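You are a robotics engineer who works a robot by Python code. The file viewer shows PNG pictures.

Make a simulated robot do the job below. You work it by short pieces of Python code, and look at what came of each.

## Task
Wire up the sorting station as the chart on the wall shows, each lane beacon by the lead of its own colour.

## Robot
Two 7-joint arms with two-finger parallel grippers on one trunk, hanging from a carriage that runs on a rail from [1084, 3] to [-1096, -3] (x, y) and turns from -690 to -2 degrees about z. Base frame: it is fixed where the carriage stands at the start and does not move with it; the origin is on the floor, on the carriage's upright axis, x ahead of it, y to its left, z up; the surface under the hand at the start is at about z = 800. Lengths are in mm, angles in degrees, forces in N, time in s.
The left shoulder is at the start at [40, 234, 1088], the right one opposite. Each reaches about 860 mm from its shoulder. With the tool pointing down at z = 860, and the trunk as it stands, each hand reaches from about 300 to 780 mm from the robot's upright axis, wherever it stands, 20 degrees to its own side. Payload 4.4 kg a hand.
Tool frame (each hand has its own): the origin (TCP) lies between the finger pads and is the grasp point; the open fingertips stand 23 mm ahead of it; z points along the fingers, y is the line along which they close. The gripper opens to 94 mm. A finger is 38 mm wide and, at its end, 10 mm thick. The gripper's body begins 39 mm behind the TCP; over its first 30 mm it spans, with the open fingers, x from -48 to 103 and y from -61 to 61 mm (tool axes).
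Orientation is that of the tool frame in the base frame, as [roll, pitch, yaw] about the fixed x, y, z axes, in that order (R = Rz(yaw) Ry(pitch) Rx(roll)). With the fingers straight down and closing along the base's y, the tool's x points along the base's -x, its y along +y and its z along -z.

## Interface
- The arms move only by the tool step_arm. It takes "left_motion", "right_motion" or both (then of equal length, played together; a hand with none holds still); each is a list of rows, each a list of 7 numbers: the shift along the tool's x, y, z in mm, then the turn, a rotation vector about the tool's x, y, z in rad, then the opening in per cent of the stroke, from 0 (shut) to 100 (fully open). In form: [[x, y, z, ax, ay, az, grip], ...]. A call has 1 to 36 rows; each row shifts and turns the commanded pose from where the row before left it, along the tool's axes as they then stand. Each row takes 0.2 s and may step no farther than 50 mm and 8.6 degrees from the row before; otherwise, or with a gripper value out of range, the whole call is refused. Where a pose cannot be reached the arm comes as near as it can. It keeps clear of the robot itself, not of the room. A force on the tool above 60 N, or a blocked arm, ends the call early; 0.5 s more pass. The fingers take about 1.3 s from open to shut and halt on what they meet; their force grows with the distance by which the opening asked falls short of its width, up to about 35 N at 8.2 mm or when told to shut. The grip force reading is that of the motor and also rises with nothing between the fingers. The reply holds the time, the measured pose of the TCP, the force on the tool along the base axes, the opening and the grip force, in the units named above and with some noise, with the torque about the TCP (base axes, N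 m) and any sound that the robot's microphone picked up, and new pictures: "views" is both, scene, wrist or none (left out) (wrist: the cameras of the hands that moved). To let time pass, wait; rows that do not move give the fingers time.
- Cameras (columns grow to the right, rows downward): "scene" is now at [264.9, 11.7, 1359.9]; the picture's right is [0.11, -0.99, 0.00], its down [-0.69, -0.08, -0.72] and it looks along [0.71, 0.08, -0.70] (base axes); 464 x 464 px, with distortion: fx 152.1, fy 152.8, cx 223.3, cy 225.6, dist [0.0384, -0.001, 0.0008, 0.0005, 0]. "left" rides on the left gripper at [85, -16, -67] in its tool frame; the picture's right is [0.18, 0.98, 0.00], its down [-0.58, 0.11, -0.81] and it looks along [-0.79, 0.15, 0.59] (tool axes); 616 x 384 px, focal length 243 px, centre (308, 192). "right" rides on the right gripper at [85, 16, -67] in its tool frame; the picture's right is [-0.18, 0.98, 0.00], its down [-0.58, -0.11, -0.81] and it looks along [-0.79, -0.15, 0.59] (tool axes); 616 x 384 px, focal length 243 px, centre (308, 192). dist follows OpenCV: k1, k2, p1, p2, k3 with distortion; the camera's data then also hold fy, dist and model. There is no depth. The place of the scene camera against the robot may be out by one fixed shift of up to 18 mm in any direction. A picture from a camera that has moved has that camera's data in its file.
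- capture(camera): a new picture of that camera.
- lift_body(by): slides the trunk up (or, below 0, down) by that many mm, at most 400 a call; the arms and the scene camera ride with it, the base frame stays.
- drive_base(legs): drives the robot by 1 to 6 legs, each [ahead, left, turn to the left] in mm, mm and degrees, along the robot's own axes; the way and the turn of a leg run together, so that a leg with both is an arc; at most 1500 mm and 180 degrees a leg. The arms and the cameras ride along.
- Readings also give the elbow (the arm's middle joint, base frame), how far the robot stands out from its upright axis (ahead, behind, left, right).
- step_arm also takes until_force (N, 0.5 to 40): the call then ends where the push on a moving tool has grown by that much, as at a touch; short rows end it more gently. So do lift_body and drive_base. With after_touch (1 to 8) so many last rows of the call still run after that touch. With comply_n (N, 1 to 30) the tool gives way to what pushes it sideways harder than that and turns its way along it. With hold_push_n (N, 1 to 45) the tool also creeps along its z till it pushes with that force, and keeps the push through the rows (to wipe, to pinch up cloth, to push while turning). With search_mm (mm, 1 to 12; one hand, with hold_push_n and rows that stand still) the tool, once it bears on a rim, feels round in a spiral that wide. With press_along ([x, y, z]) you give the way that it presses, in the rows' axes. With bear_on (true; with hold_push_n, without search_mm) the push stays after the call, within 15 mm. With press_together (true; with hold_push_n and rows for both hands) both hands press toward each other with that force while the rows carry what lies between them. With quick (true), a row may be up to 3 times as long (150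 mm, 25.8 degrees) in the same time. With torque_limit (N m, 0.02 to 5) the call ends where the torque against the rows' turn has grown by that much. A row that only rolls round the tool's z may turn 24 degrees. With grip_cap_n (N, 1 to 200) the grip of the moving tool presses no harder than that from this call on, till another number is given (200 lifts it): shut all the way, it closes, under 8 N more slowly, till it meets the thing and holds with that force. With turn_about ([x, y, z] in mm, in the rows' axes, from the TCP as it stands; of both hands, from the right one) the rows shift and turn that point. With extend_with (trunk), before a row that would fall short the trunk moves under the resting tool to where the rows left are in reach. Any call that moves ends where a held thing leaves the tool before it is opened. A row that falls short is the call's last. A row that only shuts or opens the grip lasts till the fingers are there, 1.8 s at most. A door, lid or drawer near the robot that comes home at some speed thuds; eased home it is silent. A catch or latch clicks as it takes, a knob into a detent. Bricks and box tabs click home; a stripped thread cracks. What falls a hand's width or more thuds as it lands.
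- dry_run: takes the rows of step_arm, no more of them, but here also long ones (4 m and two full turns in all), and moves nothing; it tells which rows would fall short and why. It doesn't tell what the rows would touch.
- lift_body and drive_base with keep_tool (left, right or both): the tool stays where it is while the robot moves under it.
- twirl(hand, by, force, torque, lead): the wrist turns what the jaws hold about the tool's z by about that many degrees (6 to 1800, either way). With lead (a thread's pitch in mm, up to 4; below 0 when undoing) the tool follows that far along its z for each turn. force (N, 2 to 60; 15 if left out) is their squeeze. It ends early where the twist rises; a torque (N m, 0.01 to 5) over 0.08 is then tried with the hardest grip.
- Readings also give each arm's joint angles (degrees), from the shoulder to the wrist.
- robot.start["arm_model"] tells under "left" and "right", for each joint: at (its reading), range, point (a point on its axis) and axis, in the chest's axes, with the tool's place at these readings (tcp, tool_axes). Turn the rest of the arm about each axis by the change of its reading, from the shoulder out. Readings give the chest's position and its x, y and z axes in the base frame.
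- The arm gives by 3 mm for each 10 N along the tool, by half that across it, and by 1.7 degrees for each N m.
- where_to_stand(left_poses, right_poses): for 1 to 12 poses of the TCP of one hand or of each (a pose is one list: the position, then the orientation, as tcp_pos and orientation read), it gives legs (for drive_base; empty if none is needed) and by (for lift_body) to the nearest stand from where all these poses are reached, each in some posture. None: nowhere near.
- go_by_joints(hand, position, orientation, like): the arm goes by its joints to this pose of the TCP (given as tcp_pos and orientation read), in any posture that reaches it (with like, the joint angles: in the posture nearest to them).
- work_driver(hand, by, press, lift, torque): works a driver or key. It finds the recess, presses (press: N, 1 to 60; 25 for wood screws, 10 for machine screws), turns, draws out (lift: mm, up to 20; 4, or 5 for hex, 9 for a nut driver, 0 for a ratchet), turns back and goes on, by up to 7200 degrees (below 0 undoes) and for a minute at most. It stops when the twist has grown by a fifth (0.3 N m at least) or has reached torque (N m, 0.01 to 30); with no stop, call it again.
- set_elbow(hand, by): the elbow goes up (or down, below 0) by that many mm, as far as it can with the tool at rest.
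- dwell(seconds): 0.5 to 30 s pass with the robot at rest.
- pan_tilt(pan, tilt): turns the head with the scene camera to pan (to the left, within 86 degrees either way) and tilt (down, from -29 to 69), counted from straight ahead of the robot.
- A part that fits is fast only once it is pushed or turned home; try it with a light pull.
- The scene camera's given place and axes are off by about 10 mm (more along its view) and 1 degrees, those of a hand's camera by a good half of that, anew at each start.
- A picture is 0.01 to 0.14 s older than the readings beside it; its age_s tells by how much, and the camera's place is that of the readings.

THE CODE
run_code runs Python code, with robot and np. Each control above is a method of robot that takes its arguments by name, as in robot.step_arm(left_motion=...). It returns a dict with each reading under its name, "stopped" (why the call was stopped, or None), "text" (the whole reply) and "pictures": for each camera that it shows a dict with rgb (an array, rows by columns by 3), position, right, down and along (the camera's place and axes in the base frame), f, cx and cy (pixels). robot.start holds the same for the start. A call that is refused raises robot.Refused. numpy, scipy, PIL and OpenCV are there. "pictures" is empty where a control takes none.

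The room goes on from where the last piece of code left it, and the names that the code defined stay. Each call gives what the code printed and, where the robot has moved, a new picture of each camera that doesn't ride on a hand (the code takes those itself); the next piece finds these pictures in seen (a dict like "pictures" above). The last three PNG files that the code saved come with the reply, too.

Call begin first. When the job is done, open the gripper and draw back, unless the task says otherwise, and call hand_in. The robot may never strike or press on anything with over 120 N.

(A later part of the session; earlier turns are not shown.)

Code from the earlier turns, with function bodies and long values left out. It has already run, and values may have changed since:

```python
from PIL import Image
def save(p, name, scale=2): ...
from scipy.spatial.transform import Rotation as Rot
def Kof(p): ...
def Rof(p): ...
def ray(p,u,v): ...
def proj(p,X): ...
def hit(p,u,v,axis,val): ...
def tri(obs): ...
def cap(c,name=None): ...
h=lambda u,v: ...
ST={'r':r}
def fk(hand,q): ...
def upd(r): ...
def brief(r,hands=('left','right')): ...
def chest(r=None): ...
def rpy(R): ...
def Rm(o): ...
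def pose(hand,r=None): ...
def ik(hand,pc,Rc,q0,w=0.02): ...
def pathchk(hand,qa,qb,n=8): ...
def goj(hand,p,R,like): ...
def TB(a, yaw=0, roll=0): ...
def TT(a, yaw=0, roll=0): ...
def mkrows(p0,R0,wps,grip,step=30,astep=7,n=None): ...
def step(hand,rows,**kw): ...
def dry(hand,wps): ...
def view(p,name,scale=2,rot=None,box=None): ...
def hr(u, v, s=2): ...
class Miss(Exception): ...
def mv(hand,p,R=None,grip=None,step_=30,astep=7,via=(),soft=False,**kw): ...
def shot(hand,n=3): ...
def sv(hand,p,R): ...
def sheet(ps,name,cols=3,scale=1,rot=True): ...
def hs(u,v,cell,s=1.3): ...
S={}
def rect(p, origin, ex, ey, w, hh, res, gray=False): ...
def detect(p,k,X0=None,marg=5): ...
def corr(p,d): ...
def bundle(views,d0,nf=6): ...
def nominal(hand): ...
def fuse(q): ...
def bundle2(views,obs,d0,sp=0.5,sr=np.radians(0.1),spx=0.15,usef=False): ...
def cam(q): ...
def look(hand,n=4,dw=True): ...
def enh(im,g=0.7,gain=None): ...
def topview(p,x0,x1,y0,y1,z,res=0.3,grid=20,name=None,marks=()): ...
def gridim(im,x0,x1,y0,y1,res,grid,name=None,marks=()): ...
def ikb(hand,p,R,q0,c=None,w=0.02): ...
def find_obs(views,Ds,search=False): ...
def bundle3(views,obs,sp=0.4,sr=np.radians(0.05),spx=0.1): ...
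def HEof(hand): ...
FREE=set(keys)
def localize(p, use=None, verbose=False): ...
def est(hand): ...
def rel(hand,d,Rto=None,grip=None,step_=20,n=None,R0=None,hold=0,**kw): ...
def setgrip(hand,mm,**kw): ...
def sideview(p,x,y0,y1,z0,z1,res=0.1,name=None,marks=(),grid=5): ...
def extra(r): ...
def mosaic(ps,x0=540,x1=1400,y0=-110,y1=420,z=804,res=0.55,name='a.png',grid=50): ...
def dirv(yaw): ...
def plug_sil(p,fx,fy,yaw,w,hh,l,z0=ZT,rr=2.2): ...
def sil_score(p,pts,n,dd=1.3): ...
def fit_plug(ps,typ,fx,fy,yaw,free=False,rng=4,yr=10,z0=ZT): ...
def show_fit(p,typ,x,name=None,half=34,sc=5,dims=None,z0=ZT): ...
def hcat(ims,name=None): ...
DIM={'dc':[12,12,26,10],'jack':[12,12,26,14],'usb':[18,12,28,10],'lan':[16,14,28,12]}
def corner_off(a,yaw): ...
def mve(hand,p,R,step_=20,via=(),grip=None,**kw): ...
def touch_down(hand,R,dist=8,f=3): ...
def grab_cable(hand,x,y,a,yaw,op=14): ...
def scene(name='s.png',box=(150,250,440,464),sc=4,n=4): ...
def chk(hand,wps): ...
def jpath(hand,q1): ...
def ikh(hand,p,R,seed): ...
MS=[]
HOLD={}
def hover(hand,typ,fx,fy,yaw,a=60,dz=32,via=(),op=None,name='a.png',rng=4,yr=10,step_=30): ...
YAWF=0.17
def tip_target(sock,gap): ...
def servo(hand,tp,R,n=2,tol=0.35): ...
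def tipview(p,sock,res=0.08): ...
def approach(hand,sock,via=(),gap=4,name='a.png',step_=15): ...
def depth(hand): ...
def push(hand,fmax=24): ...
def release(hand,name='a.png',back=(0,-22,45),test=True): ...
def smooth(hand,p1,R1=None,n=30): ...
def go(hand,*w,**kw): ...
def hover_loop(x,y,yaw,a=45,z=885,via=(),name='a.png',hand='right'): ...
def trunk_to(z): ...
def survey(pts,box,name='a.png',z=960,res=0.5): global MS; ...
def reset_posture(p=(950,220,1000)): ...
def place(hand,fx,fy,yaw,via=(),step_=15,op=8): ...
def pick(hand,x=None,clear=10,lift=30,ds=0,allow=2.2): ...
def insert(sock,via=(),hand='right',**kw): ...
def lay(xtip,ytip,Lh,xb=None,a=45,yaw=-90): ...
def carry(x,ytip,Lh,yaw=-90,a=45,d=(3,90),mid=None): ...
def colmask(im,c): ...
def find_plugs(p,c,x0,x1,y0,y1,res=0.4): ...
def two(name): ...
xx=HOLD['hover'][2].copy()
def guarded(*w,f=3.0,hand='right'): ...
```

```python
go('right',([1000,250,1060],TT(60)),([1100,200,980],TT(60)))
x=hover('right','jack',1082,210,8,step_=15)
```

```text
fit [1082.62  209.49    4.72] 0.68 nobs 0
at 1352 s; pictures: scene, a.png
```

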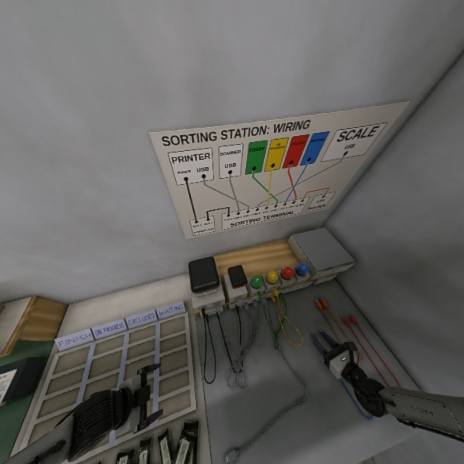

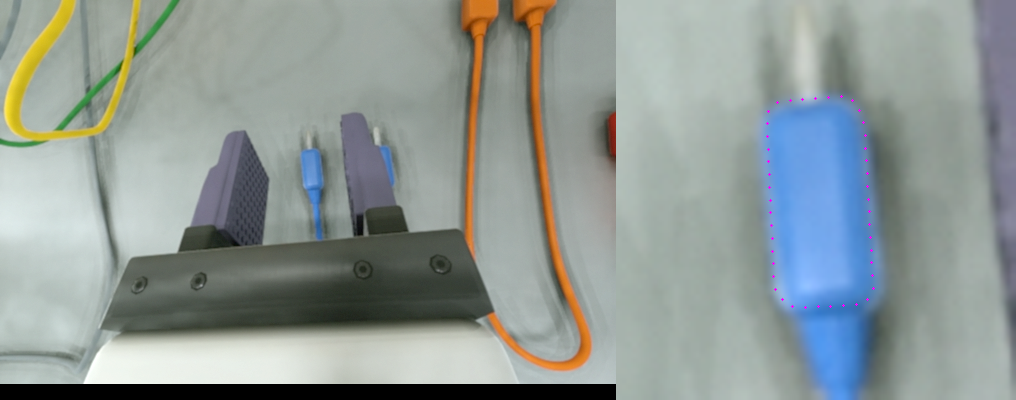

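```python
def insert(sock,via=(),hand='right',back=(0,-22,45),**kw):
    approach(hand,sock,via=via,name='a.png',**kw)
    ok=push(hand); print('snap',ok)
    if ok: release(hand,name='b.png',back=back)
    return ok
pick('right',clear=10,ds=-0.2)
insert('L3',via=[[1092,230,875],[1085,330,870]],back=(45,-10,20))
```

```text
touch True [ 0.65  0.56 -0.2 ]
width 12.0 34.9 [0.0, 0.2, 0.1] tcp [ 0.74  0.53 -0.2 ]
servo err [ 0.01  0.16 -0.2 ] nobs 3 ang [ 0.13 -0.03 -0.17] F [0.3, 0.7, -0.7] w 12.0
stage1 True depth 7.5 [-2.3, -1.3, -0.1] []
   7.6 [-1.4, -5.6, 2.6] []
   8.0 [-1.0, -7.5, 0.7] []
   9.1 [-2.0, -9.4, 3.1] []
   9.7 [-1.0, -12.3, 4.1] []
   14.6 [-1.0, -10.9, 1.7] ['heard: snap']
   14.9 [-0.5, -12.9, 1.9] []
   14.2 [-0.9, -18.6, 3.6] []
snap True
pull test: F [-0.2, 1.9, -4.6] depth 14.3 -> 13.8
[-0.5, -0.1, 0.0]
at 1390 s; pictures: scene, a.png, b.png
```

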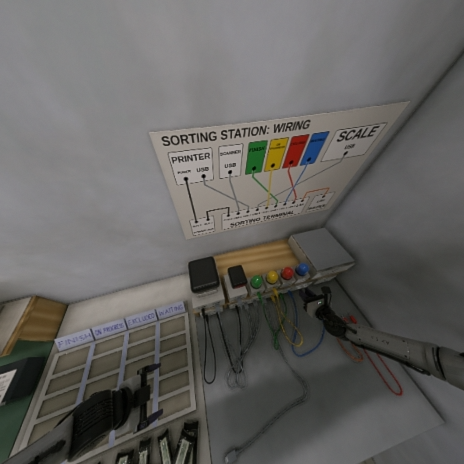

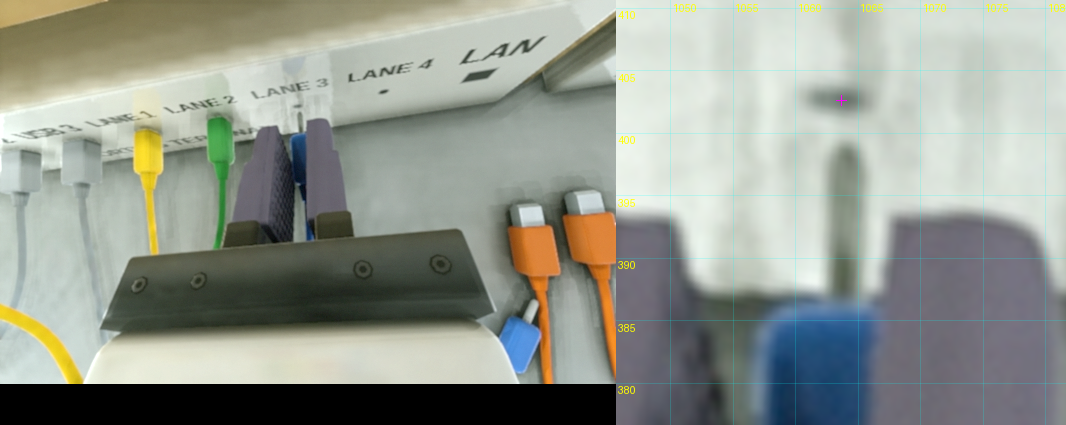

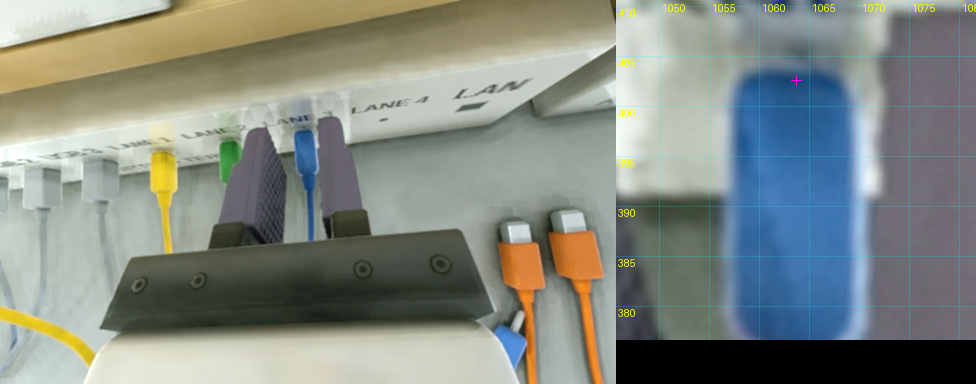

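```python
go('right',([1140,290,980],TT(55)))
survey([(1150,230),(1130,110),(1250,120)],(920,1380,30,410),z=1000,res=0.45)
```

```text
[-29.4, 95.2, -71.3, 103.1, -83.2, -61.4, -9.3]
at 1397 s; pictures: scene, a.png
```

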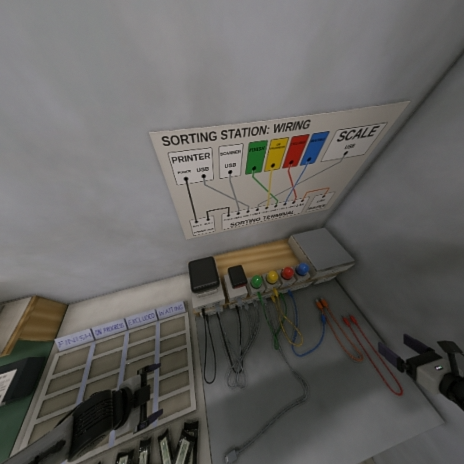

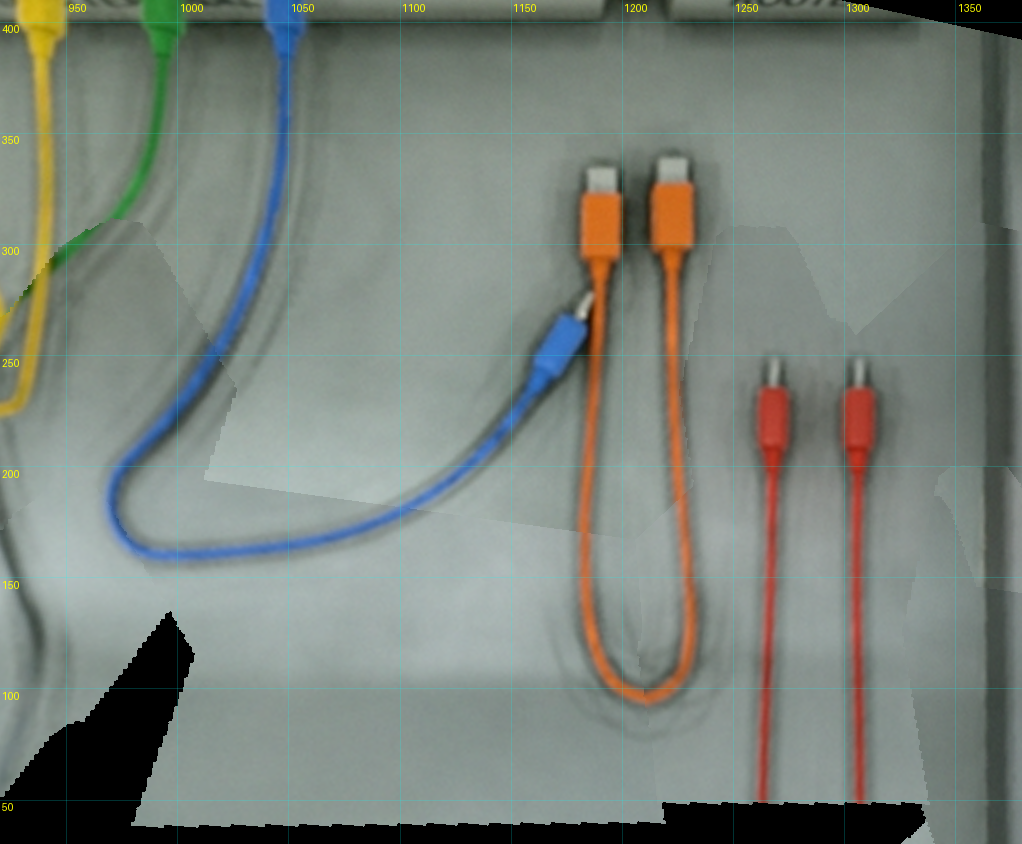

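```python
x=hover('right','jack',1179,264,-31,dz=38,step_=20); brief(ST['r'],['right'])
```

```text
fit [1181.08  265.81  -32.02] 0.81 nobs 1
t 1399.7 stopped None base [650.8, 4.3, 90.3] chest [653.6, 2.6, 1426.4] out [287.0, 94.0, 637.0, 632.0]
  right [1161.1, 237.6, 866.3] [-179.8, -59.9, 58.6] F [0.1, -0.3, -0.7] w 41.9 gf 0.1 q [-13.8, 62.9, -59.0, 93.7, -49.7, -62.9, -38.2] elb [1211.6, 15.6, 1233.5]
at 1400 s; pictures: scene, a.png
```

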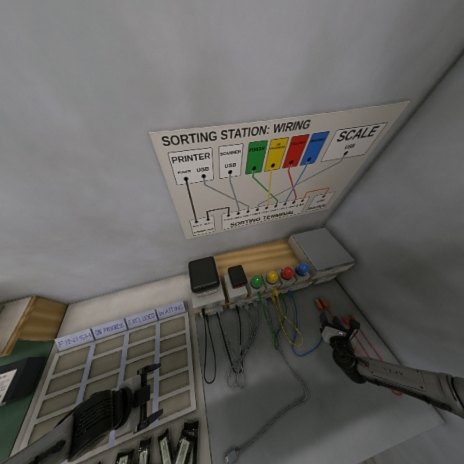

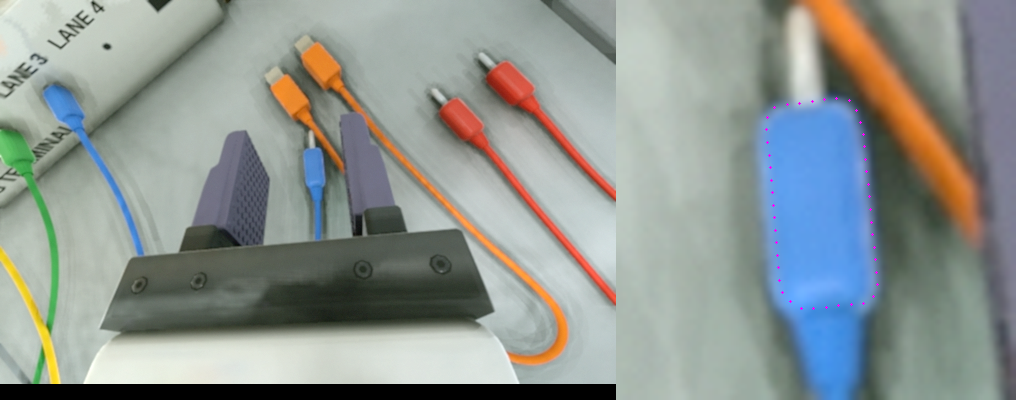

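```python
xx=HOLD['hover'][2].copy(); xx[0]-=0.6; xx[1]-=0.5
pick('right',x=xx,clear=7,ds=-0.3,allow=5)
p=approach('right','BLU',via=[([1150,240,930],TT(60,-15)),[1095,300,1003]]); print(HOLD['dz'])
```

```text
touch True [1.3  0.07 2.1 ]
width 11.8 34.7 [-0.2, -0.5, 0.4] tcp [1.53 0.02 2.85]
servo err [-0.38 -0.17  0.42] nobs 4 ang [-0.04  0.33 -0.3 ] F [-0.7, 0.4, -0.7] w 11.8
-24.580627837329075
at 1415 s; pictures: scene, a.png
```

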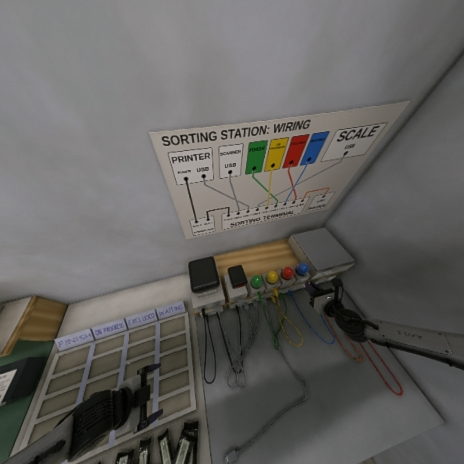

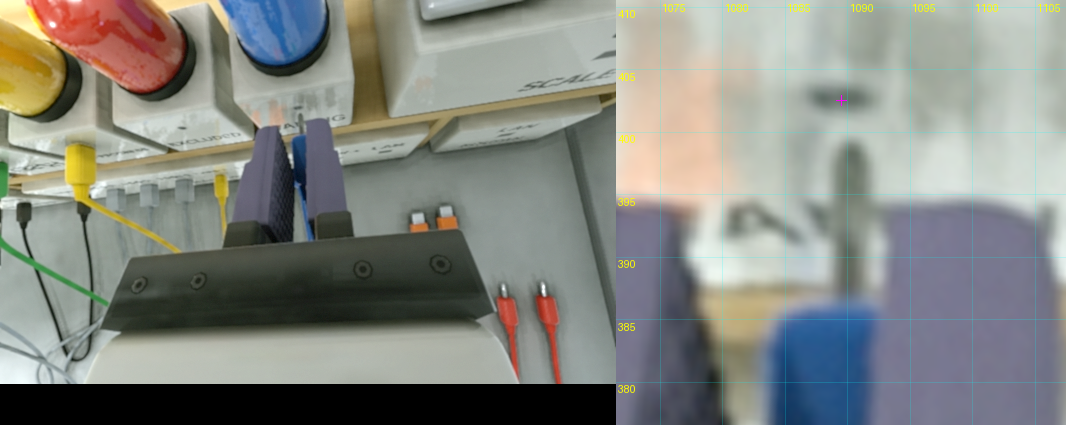

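```python
rel('right',[-0.7,0,0.3],R0=HOLD['Ri'])
ok=push('right'); print(ok)
if ok: release('right')
```

```text
stage1 True depth 8.5 [-0.8, -1.5, -4.0] []
   8.6 [-1.7, -6.1, 0.0] []
   8.9 [-0.8, -9.2, 1.1] []
   9.8 [-1.0, -12.2, 3.4] []
   14.2 [0.0, -9.6, -0.1] ['heard: snap']
   14.3 [-0.8, -12.3, 1.4] []
   15.0 [1.1, -18.3, 3.7] []
True
pull test: F [-1.3, 2.4, -3.7] depth 15.0 -> 14.1
[-0.3, -0.2, -0.2]
at 1437 s; pictures: scene, a.png
```

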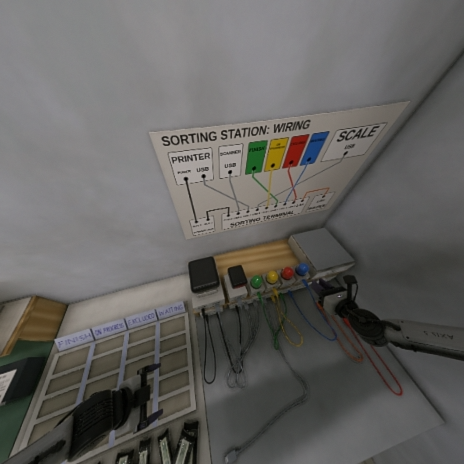

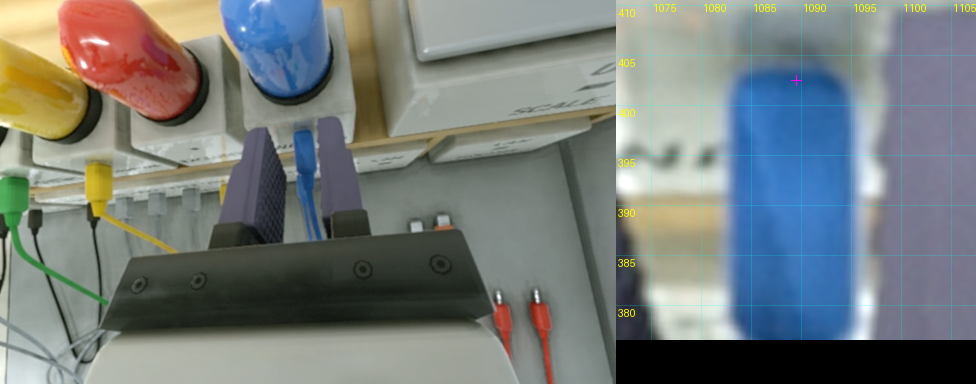

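```python
go('right',([1130,280,1060],TT(55)))
survey([(1085,200),(1230,200)],(920,1380,30,410),z=1060,res=0.6)
view(MS[0],'a.png',1.6); view(MS[1],'b.png',1.6)
```

```text
[-17.3, 105.0, -71.9, 114.6, -76.5, -51.5, -13.2]
at 1442 s; pictures: scene, a.png, b.png
```

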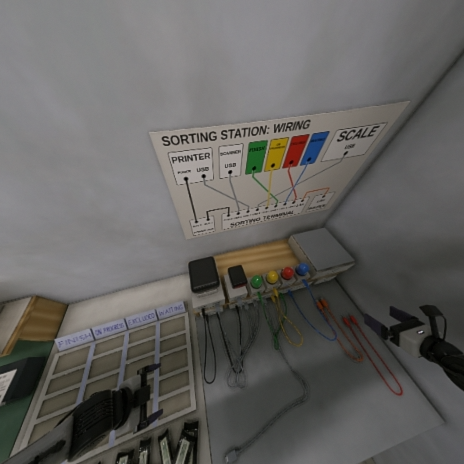

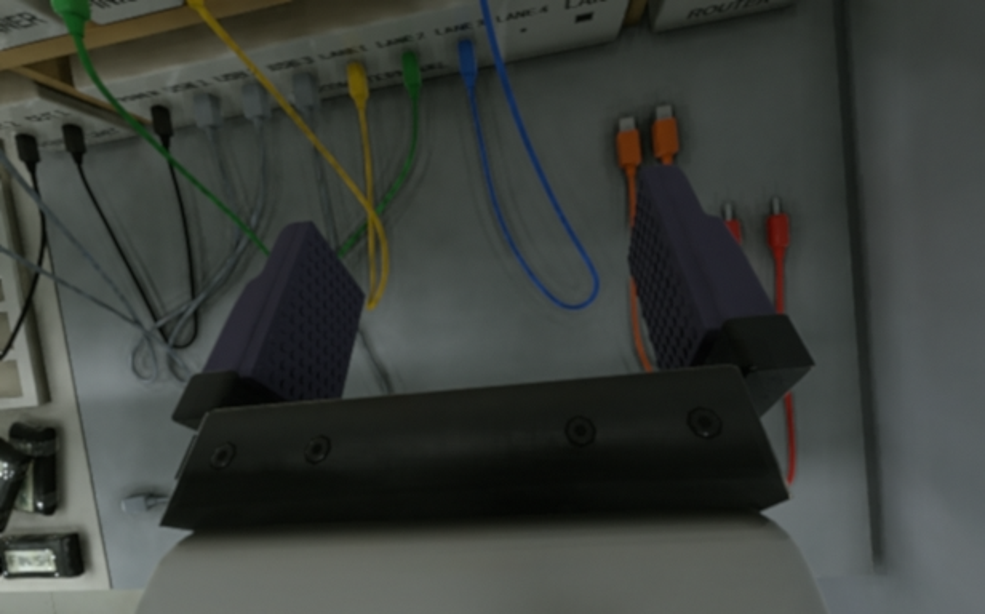

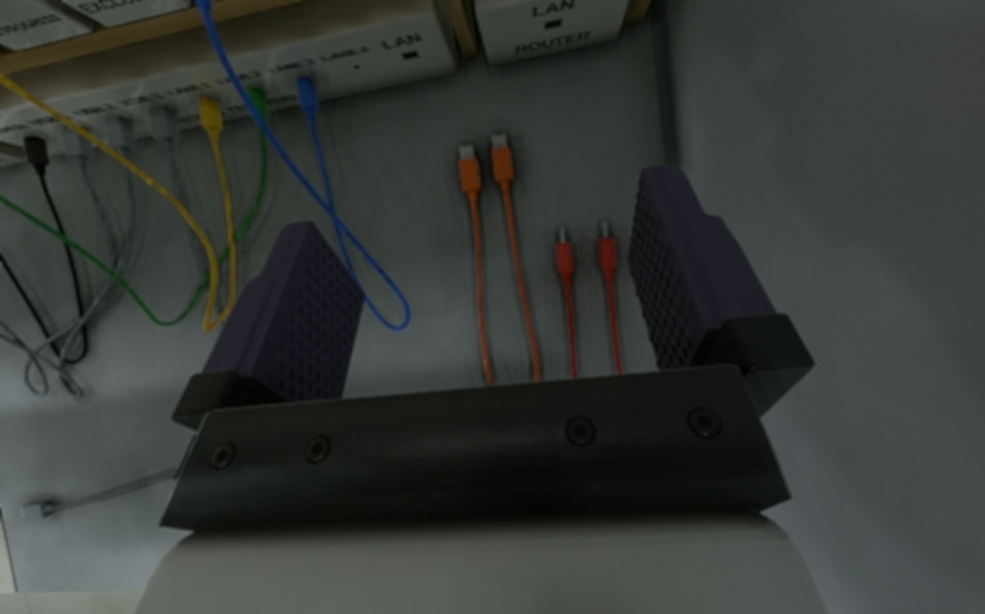

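```python
print('blue apex',tri([(MS[0],577/1.6,308/1.6),(MS[1],397/1.6,328/1.6)]))
def Ry(ph): return Rot.from_euler('y',ph,degrees=True).as_matrix()
def tip_target(sock,gap):
    typ=HOLD['typ']; return S[sock]-Ry(HOLD.get('roll',0))@np.array([0,HOLD['ahead']+DIM[typ][3]+gap,HOLD['dz']])+HOLD.get('trim',np.zeros(3))
def approach(hand,sock,via=(),gap=4,name='a.png',step_=15,roll=0):
    R=TT(HOLD['a'],YAWF,roll); HOLD['Ri']=R; HOLD['sock']=sock; HOLD['trim']=np.zeros(3); HOLD['roll']=roll; tp=tip_target(sock,gap)
    w=[(np.array(v,float),R) if not isinstance(v,tuple) else (np.array(v[0],float),v[1]) for v in via]+[(tp+[0,-14,3],R)]; chk(hand,w)
    mv(hand,*w[-1],via=w[:-1],step_=step_)
    mve(hand,tp+[0,-2,0],R,step_=6)
    p=servo(hand,tp,R); HOLD['pa']=p
    if roll==0: tv=tipview(p,sock)
    else:
        im,X=rect(p,S[sock]+[0,-9,0],Ry(roll)@[1,0,0],[0,1,0],36,34,0.08); tv=gridim(enh(im),-18,18,-26,8,0.08,5,marks=[(0,0)])
    hcat([Image.fromarray(enh(p['rgb'])),tv],name)
    return p
def release(hand,name='a.png',back=(0,-22,45),test=True):
    R=HOLD['Ri']; sock=HOLD['sock']; d0=depth(hand)
    for i in range(5):
        F=np.array(ST['r'][hand+'_force'])
        if F[1]>1.0: break
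        rel(hand,[F[0]*.1,max(-6,(F[1]-2.5)/2.2),F[2]*.12],R0=R,n=2,hold=2); upd(robot.dwell(seconds=.5))
    print('pull test: F',ST['r'][hand+'_force'],'depth',round(d0,1),'->',round(depth(hand),1))
    setgrip(hand,DIM[HOLD['typ']][0]+10); FREE.discard(sock)
    rel(hand,Ry(HOLD.get('roll',0))@np.array([0,-6,12]),R0=R,step_=7); p=localize(look(hand))
    hcat([Image.fromarray(enh(p['rgb'])),tipview(p,sock,0.1)],name)
    r=rel(hand,back,R0=R,step_=5,until_force=3); print(ST['r'][hand+'_force'],r['stopped'])
x=hover('right','jack',1268,234,0,step_=20); brief(ST['r'],['right'])
print(dry('right',[([1265,200,1060],TT(60)),([1200,200,1060],TT(60)),([1185,230,940],TT(60,0,50)),([1150,330,880],TT(60,0,50)),([1129,372,856],TT(60,0,50))]))
```

```text
blue apex (array([1126.9 ,  178.42,  872.47]), [0.6, 0.6])
fit [1268.83  233.67   -0.95] 0.76 nobs 0
t 1445.0 stopped None base [650.8, 4.3, 90.3] chest [654.2, 1.4, 1425.8] out [287.0, 94.0, 637.0, 666.0]
  right [1267.6, 202.0, 861.7] [179.8, -59.6, 90.4] F [-0.2, 0.4, 0.2] w 42.0 gf 0.1 q [-11.8, 68.9, -69.2, 68.3, -98.5, -52.2, 2.3] elb [1226.4, 22.8, 1264.9]
every row is in reach
at 1445 s; pictures: scene, a.png
```

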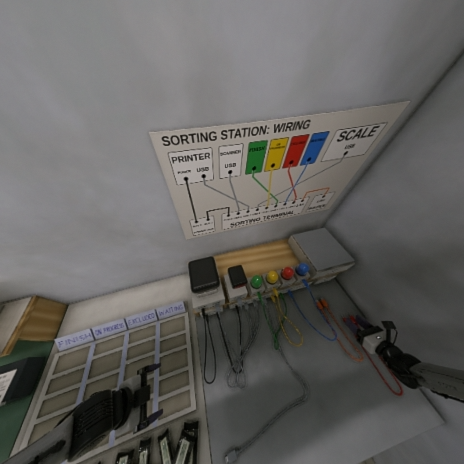

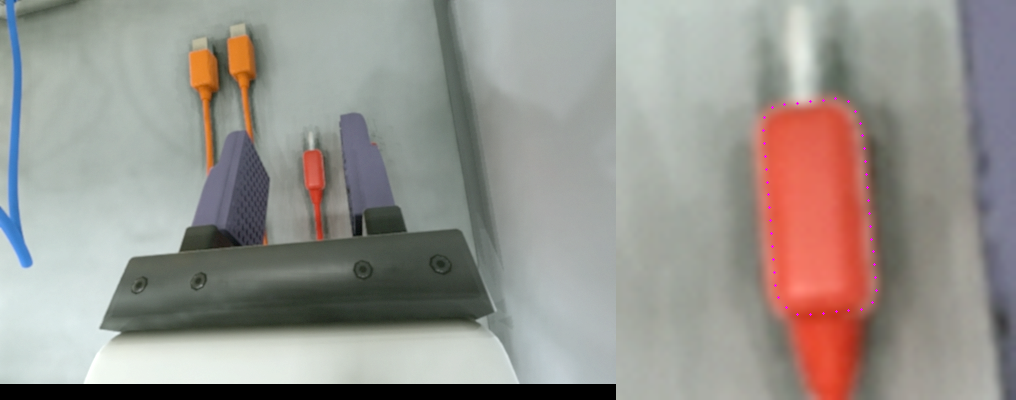

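```python
pick('right',clear=10,ds=-0.3)
go('right',([1270,150,960],TT(60)),([1265,170,1080],TT(60)),step_=10)
two('a.png')
go('right',([1205,190,1080],TT(60)),([1190,220,950],TT(60,0,50)),step_=10); brief(ST['r'],['right'])
two('b.png'); scene('c.png',(250,250,440,440),4)
```

```text
touch True [ 0.32 -1.23  0.4 ]
width 11.9 34.8 [-0.3, 0.3, -0.4] tcp [ 0.88 -0.77  0.27]
[-0.2, -0.5, -0.4] [1262.8, 169.4, 1079.1]
t 1464.6 stopped None base [650.8, 4.3, 90.3] chest [654.2, 1.4, 1425.8] out [287.0, 94.0, 637.0, 671.0]
  right [1189.7, 218.4, 949.1] [-113.1, -34.0, 37.2] F [0.9, 0.2, -0.4] w 11.9 gf 35.4 q [-16.9, 78.6, -64.0, 84.8, -117.4, -60.7, 52.5] elb [1249.8, 28.7, 1324.3]
[0.2, -0.1, 0.2] [1189.7, 218.3, 949.2]
at 1466 s; pictures: scene, a.png, b.png, c.png
```

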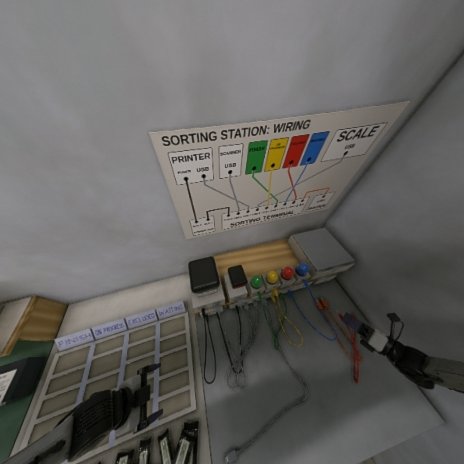

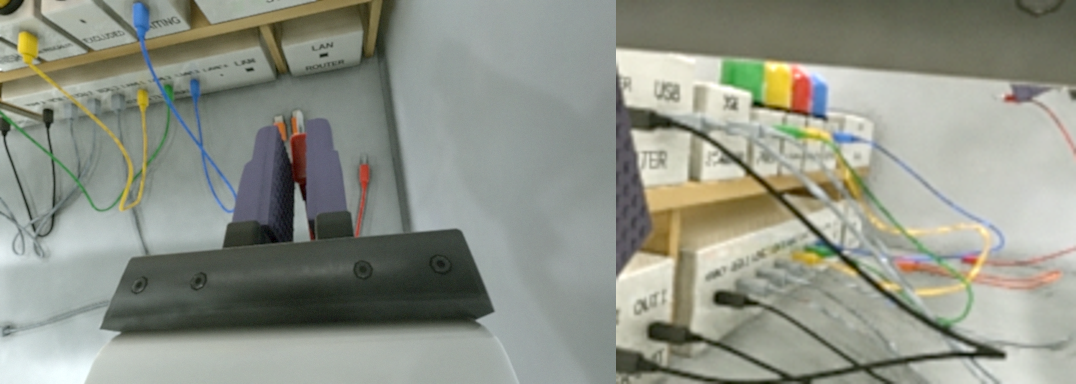

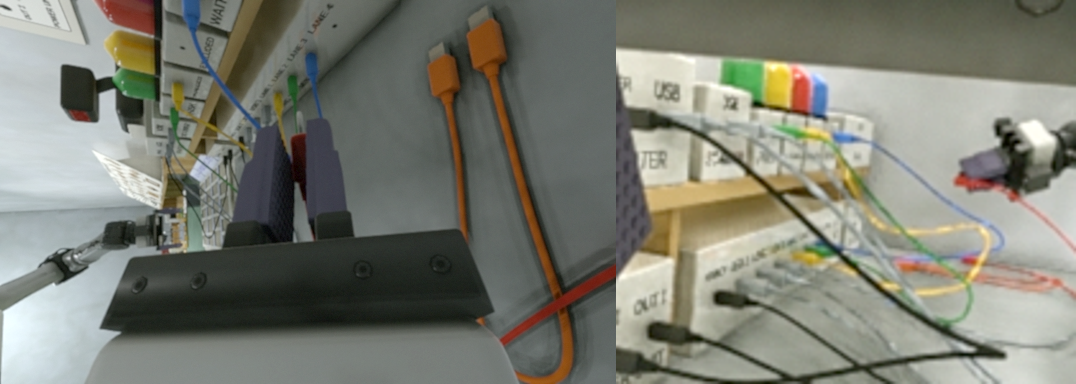

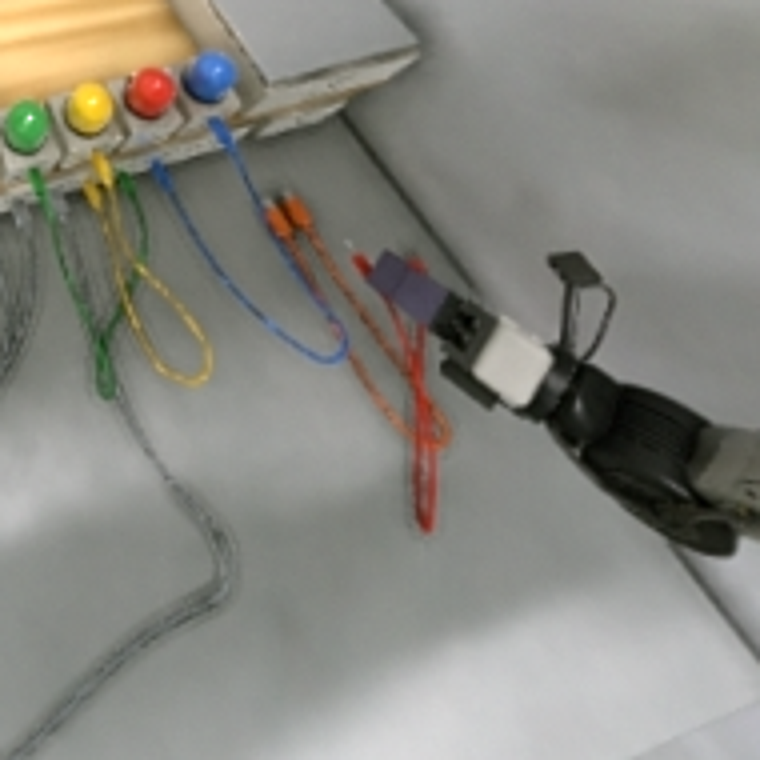

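```python
guarded(([1190,320,885],TT(60,YAWF,50)),([1140,338,862],TT(60,YAWF,50)))
p=approach('right','L4',roll=50); brief(ST['r'],['right']); scene('c.png',(250,250,440,440),4)
```

```text
servo err [ 0.   -0.55 -0.24] nobs 2 ang [-0.23 -0.14  0.02] F [0.0, -0.4, -0.2] w 11.9
t 1478.0 stopped None base [650.8, 4.3, 90.3] chest [654.2, 1.4, 1425.8] out [377.0, 94.0, 637.0, 616.0]
  right [1129.6, 352.1, 855.8] [-113.1, -33.7, 37.4] F [0.0, -0.4, -0.2] w 11.9 gf 34.8 q [3.7, 57.8, -64.6, 65.1, -130.5, -44.9, 62.6] elb [1186.6, 72.4, 1204.7]
at 1478 s; pictures: scene, a.png, c.png
```

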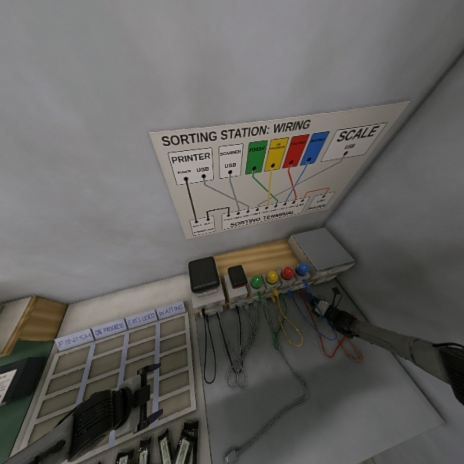

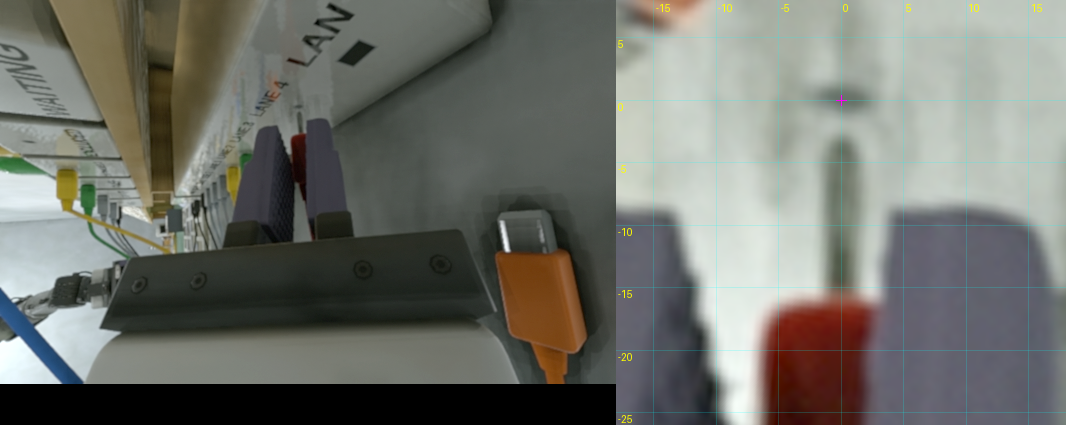

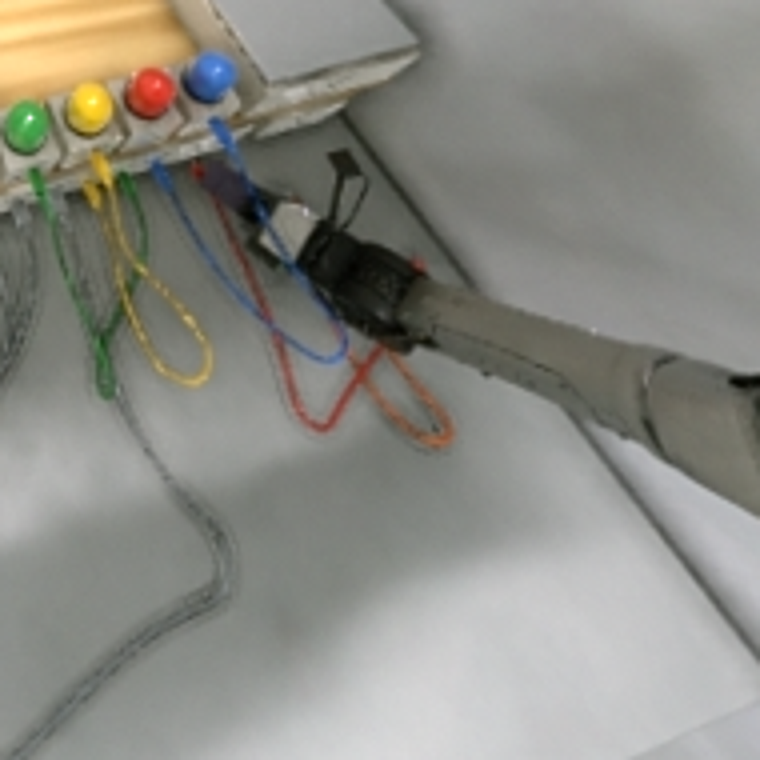

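```python
ok=push('right'); print(ok)
if ok:
    release('right',back=(55,-18,25))
    go('right',([1230,300,960],TT(60,0,20)),([1230,250,1000],TT(55)))
    survey([(1230,200)],(1000,1380,130,410),z=1000,res=0.5,name='b.png')
```

```text
stage1 True depth 8.2 [-0.4, -1.0, 0.5] []
   8.1 [-2.0, -5.9, 2.5] []
   9.5 [-1.5, -7.9, 4.5] []
   8.9 [-0.1, -11.8, 6.4] []
   13.3 [-0.7, -8.0, 1.8] ['heard: snap']
   13.6 [-0.7, -10.4, 3.6] []
   13.6 [-0.1, -13.7, 2.4] []
True
pull test: F [0.2, 2.8, -4.8] depth 13.7 -> 13.1
[-0.4, -0.7, 0.1] None
[-22.6, 95.4, -64.6, 106.5, -76.5, -49.5, -15.6]
at 1505 s; pictures: scene, a.png, b.png
```

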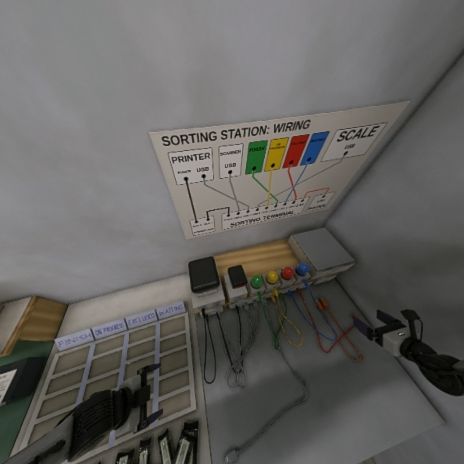

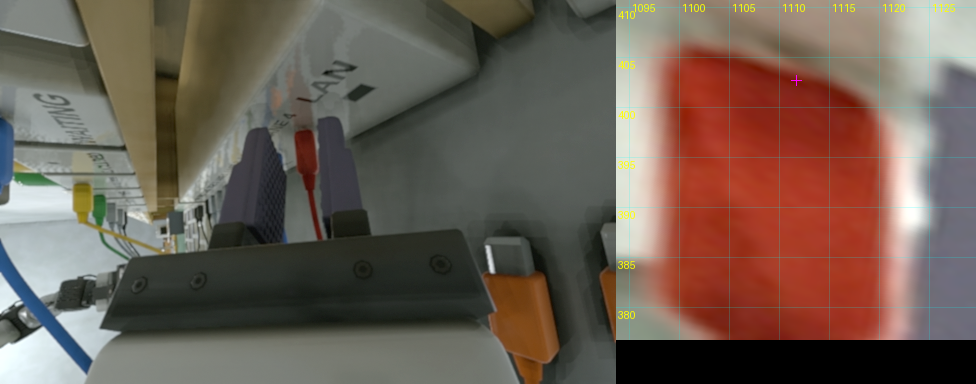

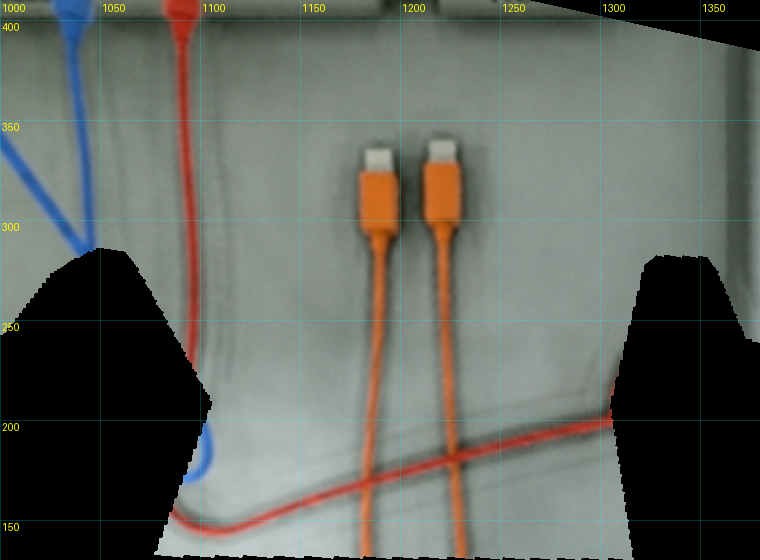

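```python
go('right',([1280,190,930],TT(55,-10))); brief(ST['r'],['right'])
p=look('right'); hcat([Image.fromarray(enh(p['rgb'])),topview(p,1260,1400,160,300,806,0.35,10)],'a.png'); print(find_plugs(p,'red',1260,1370,170,300))
```

```text
t 1506.4 stopped None base [650.8, 4.3, 90.3] chest [653.7, 2.2, 1426.9] out [287.0, 94.0, 637.0, 691.0]
  right [1281.0, 193.0, 927.8] [-179.5, -54.8, 79.8] F [-0.2, 0.3, -0.3] w 93.6 gf 0.1 q [-21.1, 81.9, -63.3, 87.5, -78.9, -50.2, -7.0] elb [1254.7, 28.9, 1346.8]
[(1320.5, 231.3, -22.3, 288.0)]
at 1507 s; pictures: scene, a.png
```

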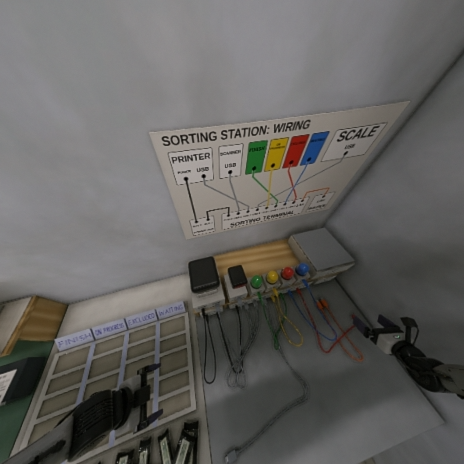

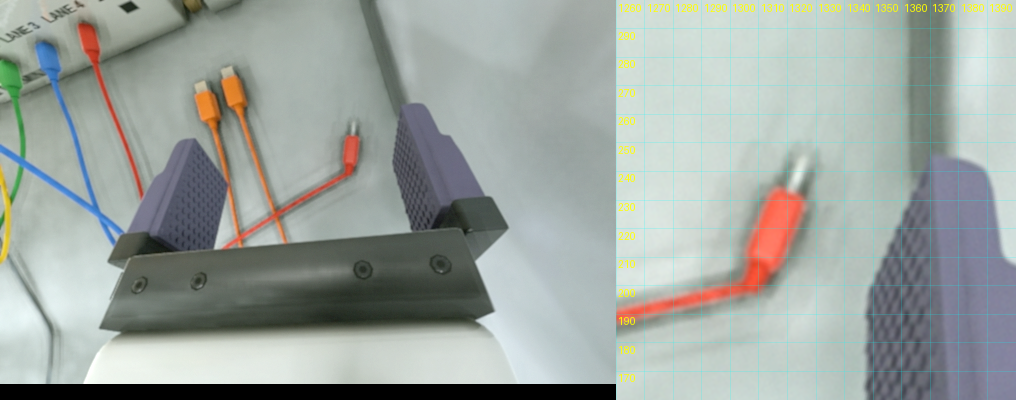

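```python
setgrip('right',36)
x=hover('right','jack',1321,231,-22,op=38,step_=15); brief(ST['r'],['right'])
```

```text
fit [1321.55  231.29  -22.93] 0.76 nobs 0
t 1510.0 stopped None base [650.8, 4.3, 90.3] chest [653.6, 2.1, 1426.9] out [287.0, 94.0, 637.0, 694.0]
  right [1308.7, 199.6, 861.6] [180.0, -60.1, 68.3] F [-0.2, -1.2, -0.1] w 35.7 gf 0.0 q [-16.6, 67.6, -60.3, 69.8, -75.9, -49.7, -4.9] elb [1225.0, 14.8, 1259.8]
at 1510 s; pictures: scene, a.png
```

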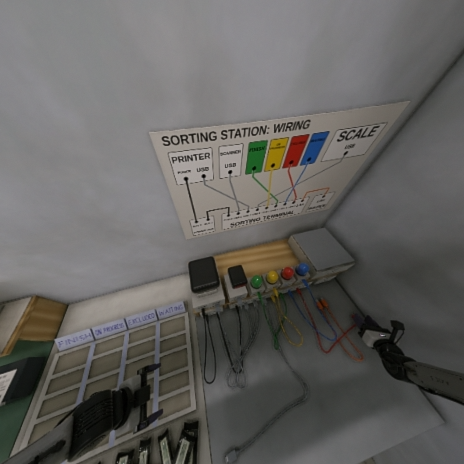

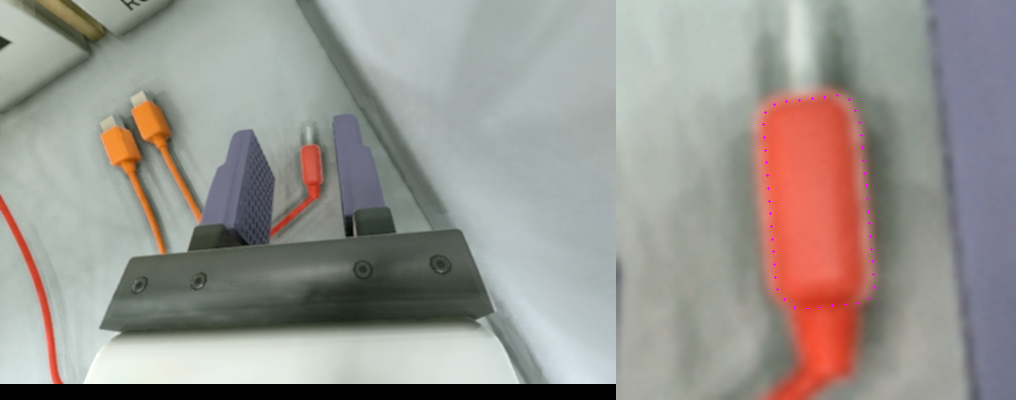

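```python
xx=HOLD['hover'][2].copy(); xx[2]=-22
pick('right',x=xx,clear=10,ds=-0.5,allow=4)
guarded(([1260,160,940],TT(60,-15)),([1170,100,990],TT(60)),([1050,120,1010],TT(60)),([1020,290,1020],TT(60)))
two('a.png'); scene('c.png',(220,250,410,440),4)
```

```text
touch True [ 0.63 -0.23 -0.05]
width 11.9 34.9 [0.2, -0.6, 0.8] tcp [ 0.44 -0.18 -0.14]
[0.0, 0.3, 0.6] [1021.8, 289.8, 1019.8]
at 1542 s; pictures: scene, a.png, c.png
```

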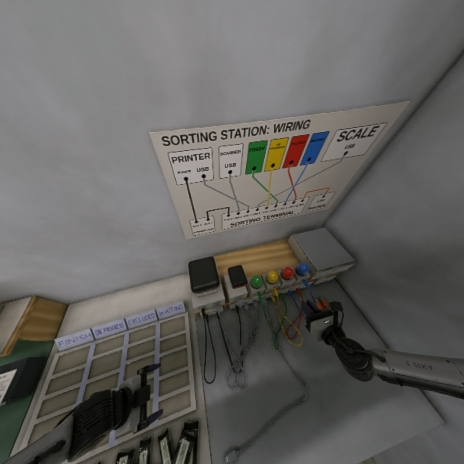

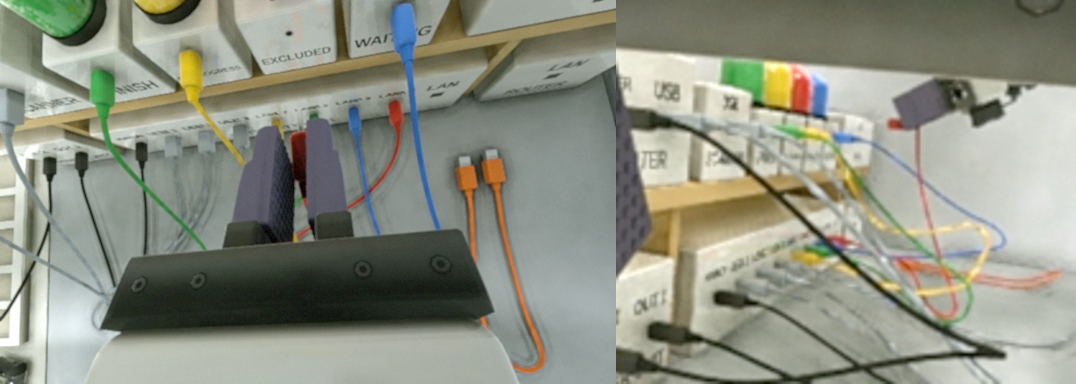

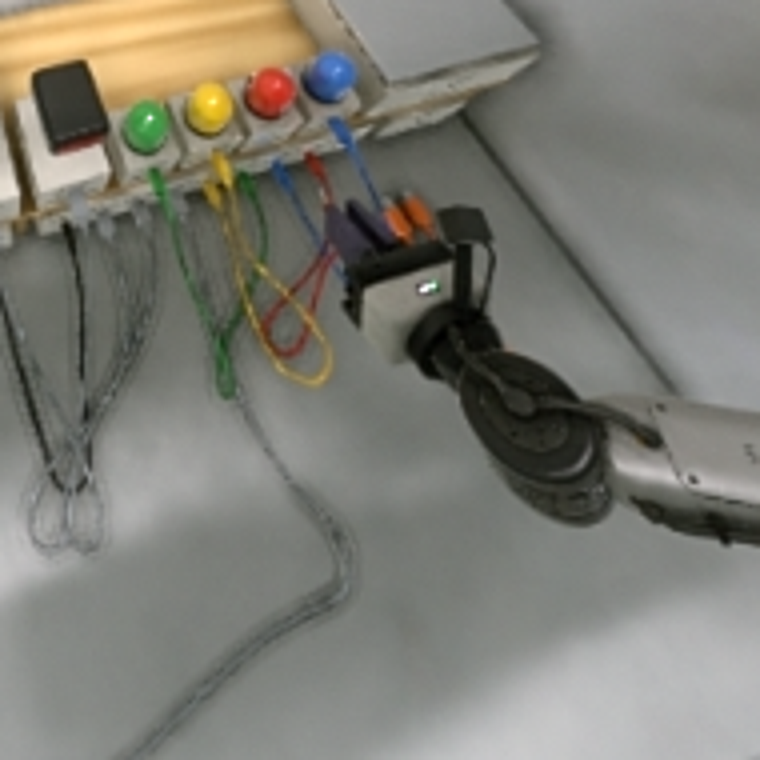

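```python
insert('RED')
```

```text
servo err [-0.06  0.27  0.15] nobs 1 ang [ 0.09  0.05 -0.03] F [0.7, -0.2, -0.3] w 11.9
stage1 True depth 7.4 [-0.2, -1.4, 0.3] []
   7.2 [-1.1, -4.9, 1.4] []
   7.5 [-0.1, -8.0, 0.0] []
   8.6 [-0.6, -11.4, 3.9] []
   12.4 [0.7, -7.6, 0.2] ['heard: snap']
   12.5 [0.0, -11.2, 3.6] []
   13.0 [0.2, -15.9, 2.9] []
snap True
pull test: F [-1.5, 1.1, -4.5] depth 13.0 -> 12.5
[0.1, 0.3, -0.1] None
at 1570 s; pictures: scene, a.png, b.png
```

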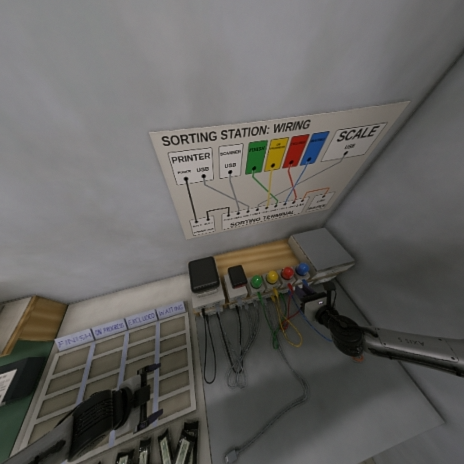

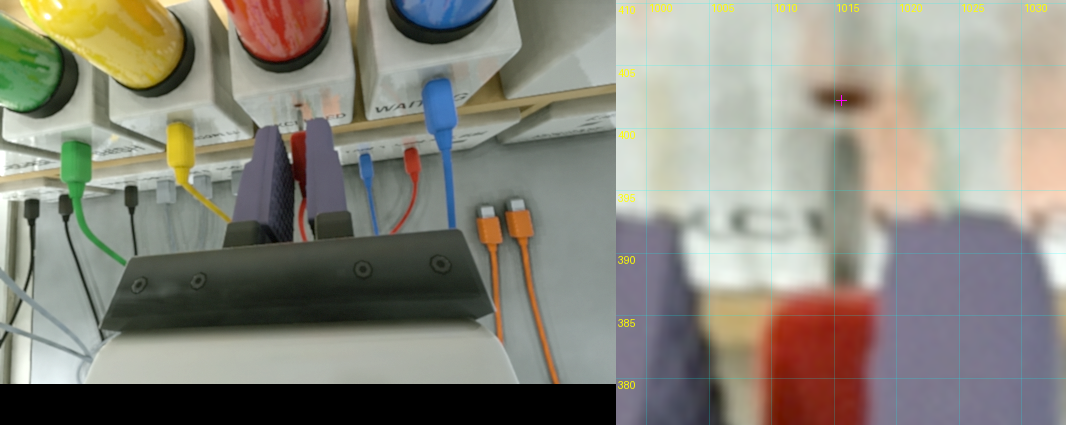

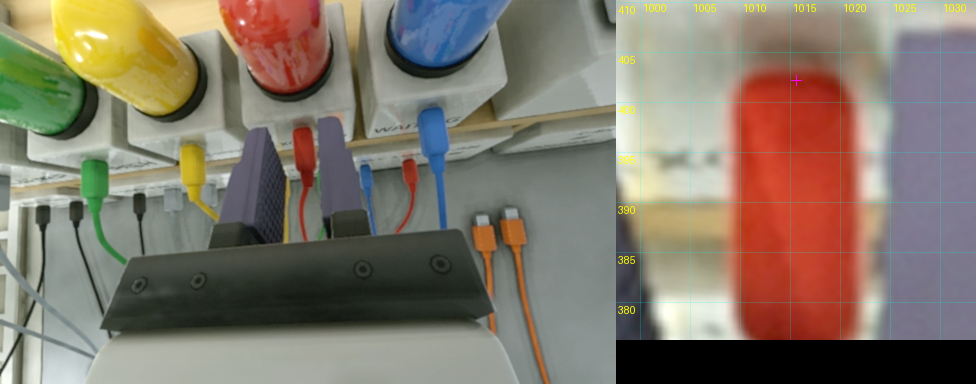

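```python
go('right',([1120,290,1065],TT(60)),([1230,285,1000],TT(60)))
x=hover('right','lan',1190,323,0,via=[(np.array([1225,292,880.]),TT(60))],step_=15)
```

```text
fit [1191.46  320.66   -0.69] 0.92 nobs 0
at 1575 s; pictures: scene, a.png
```

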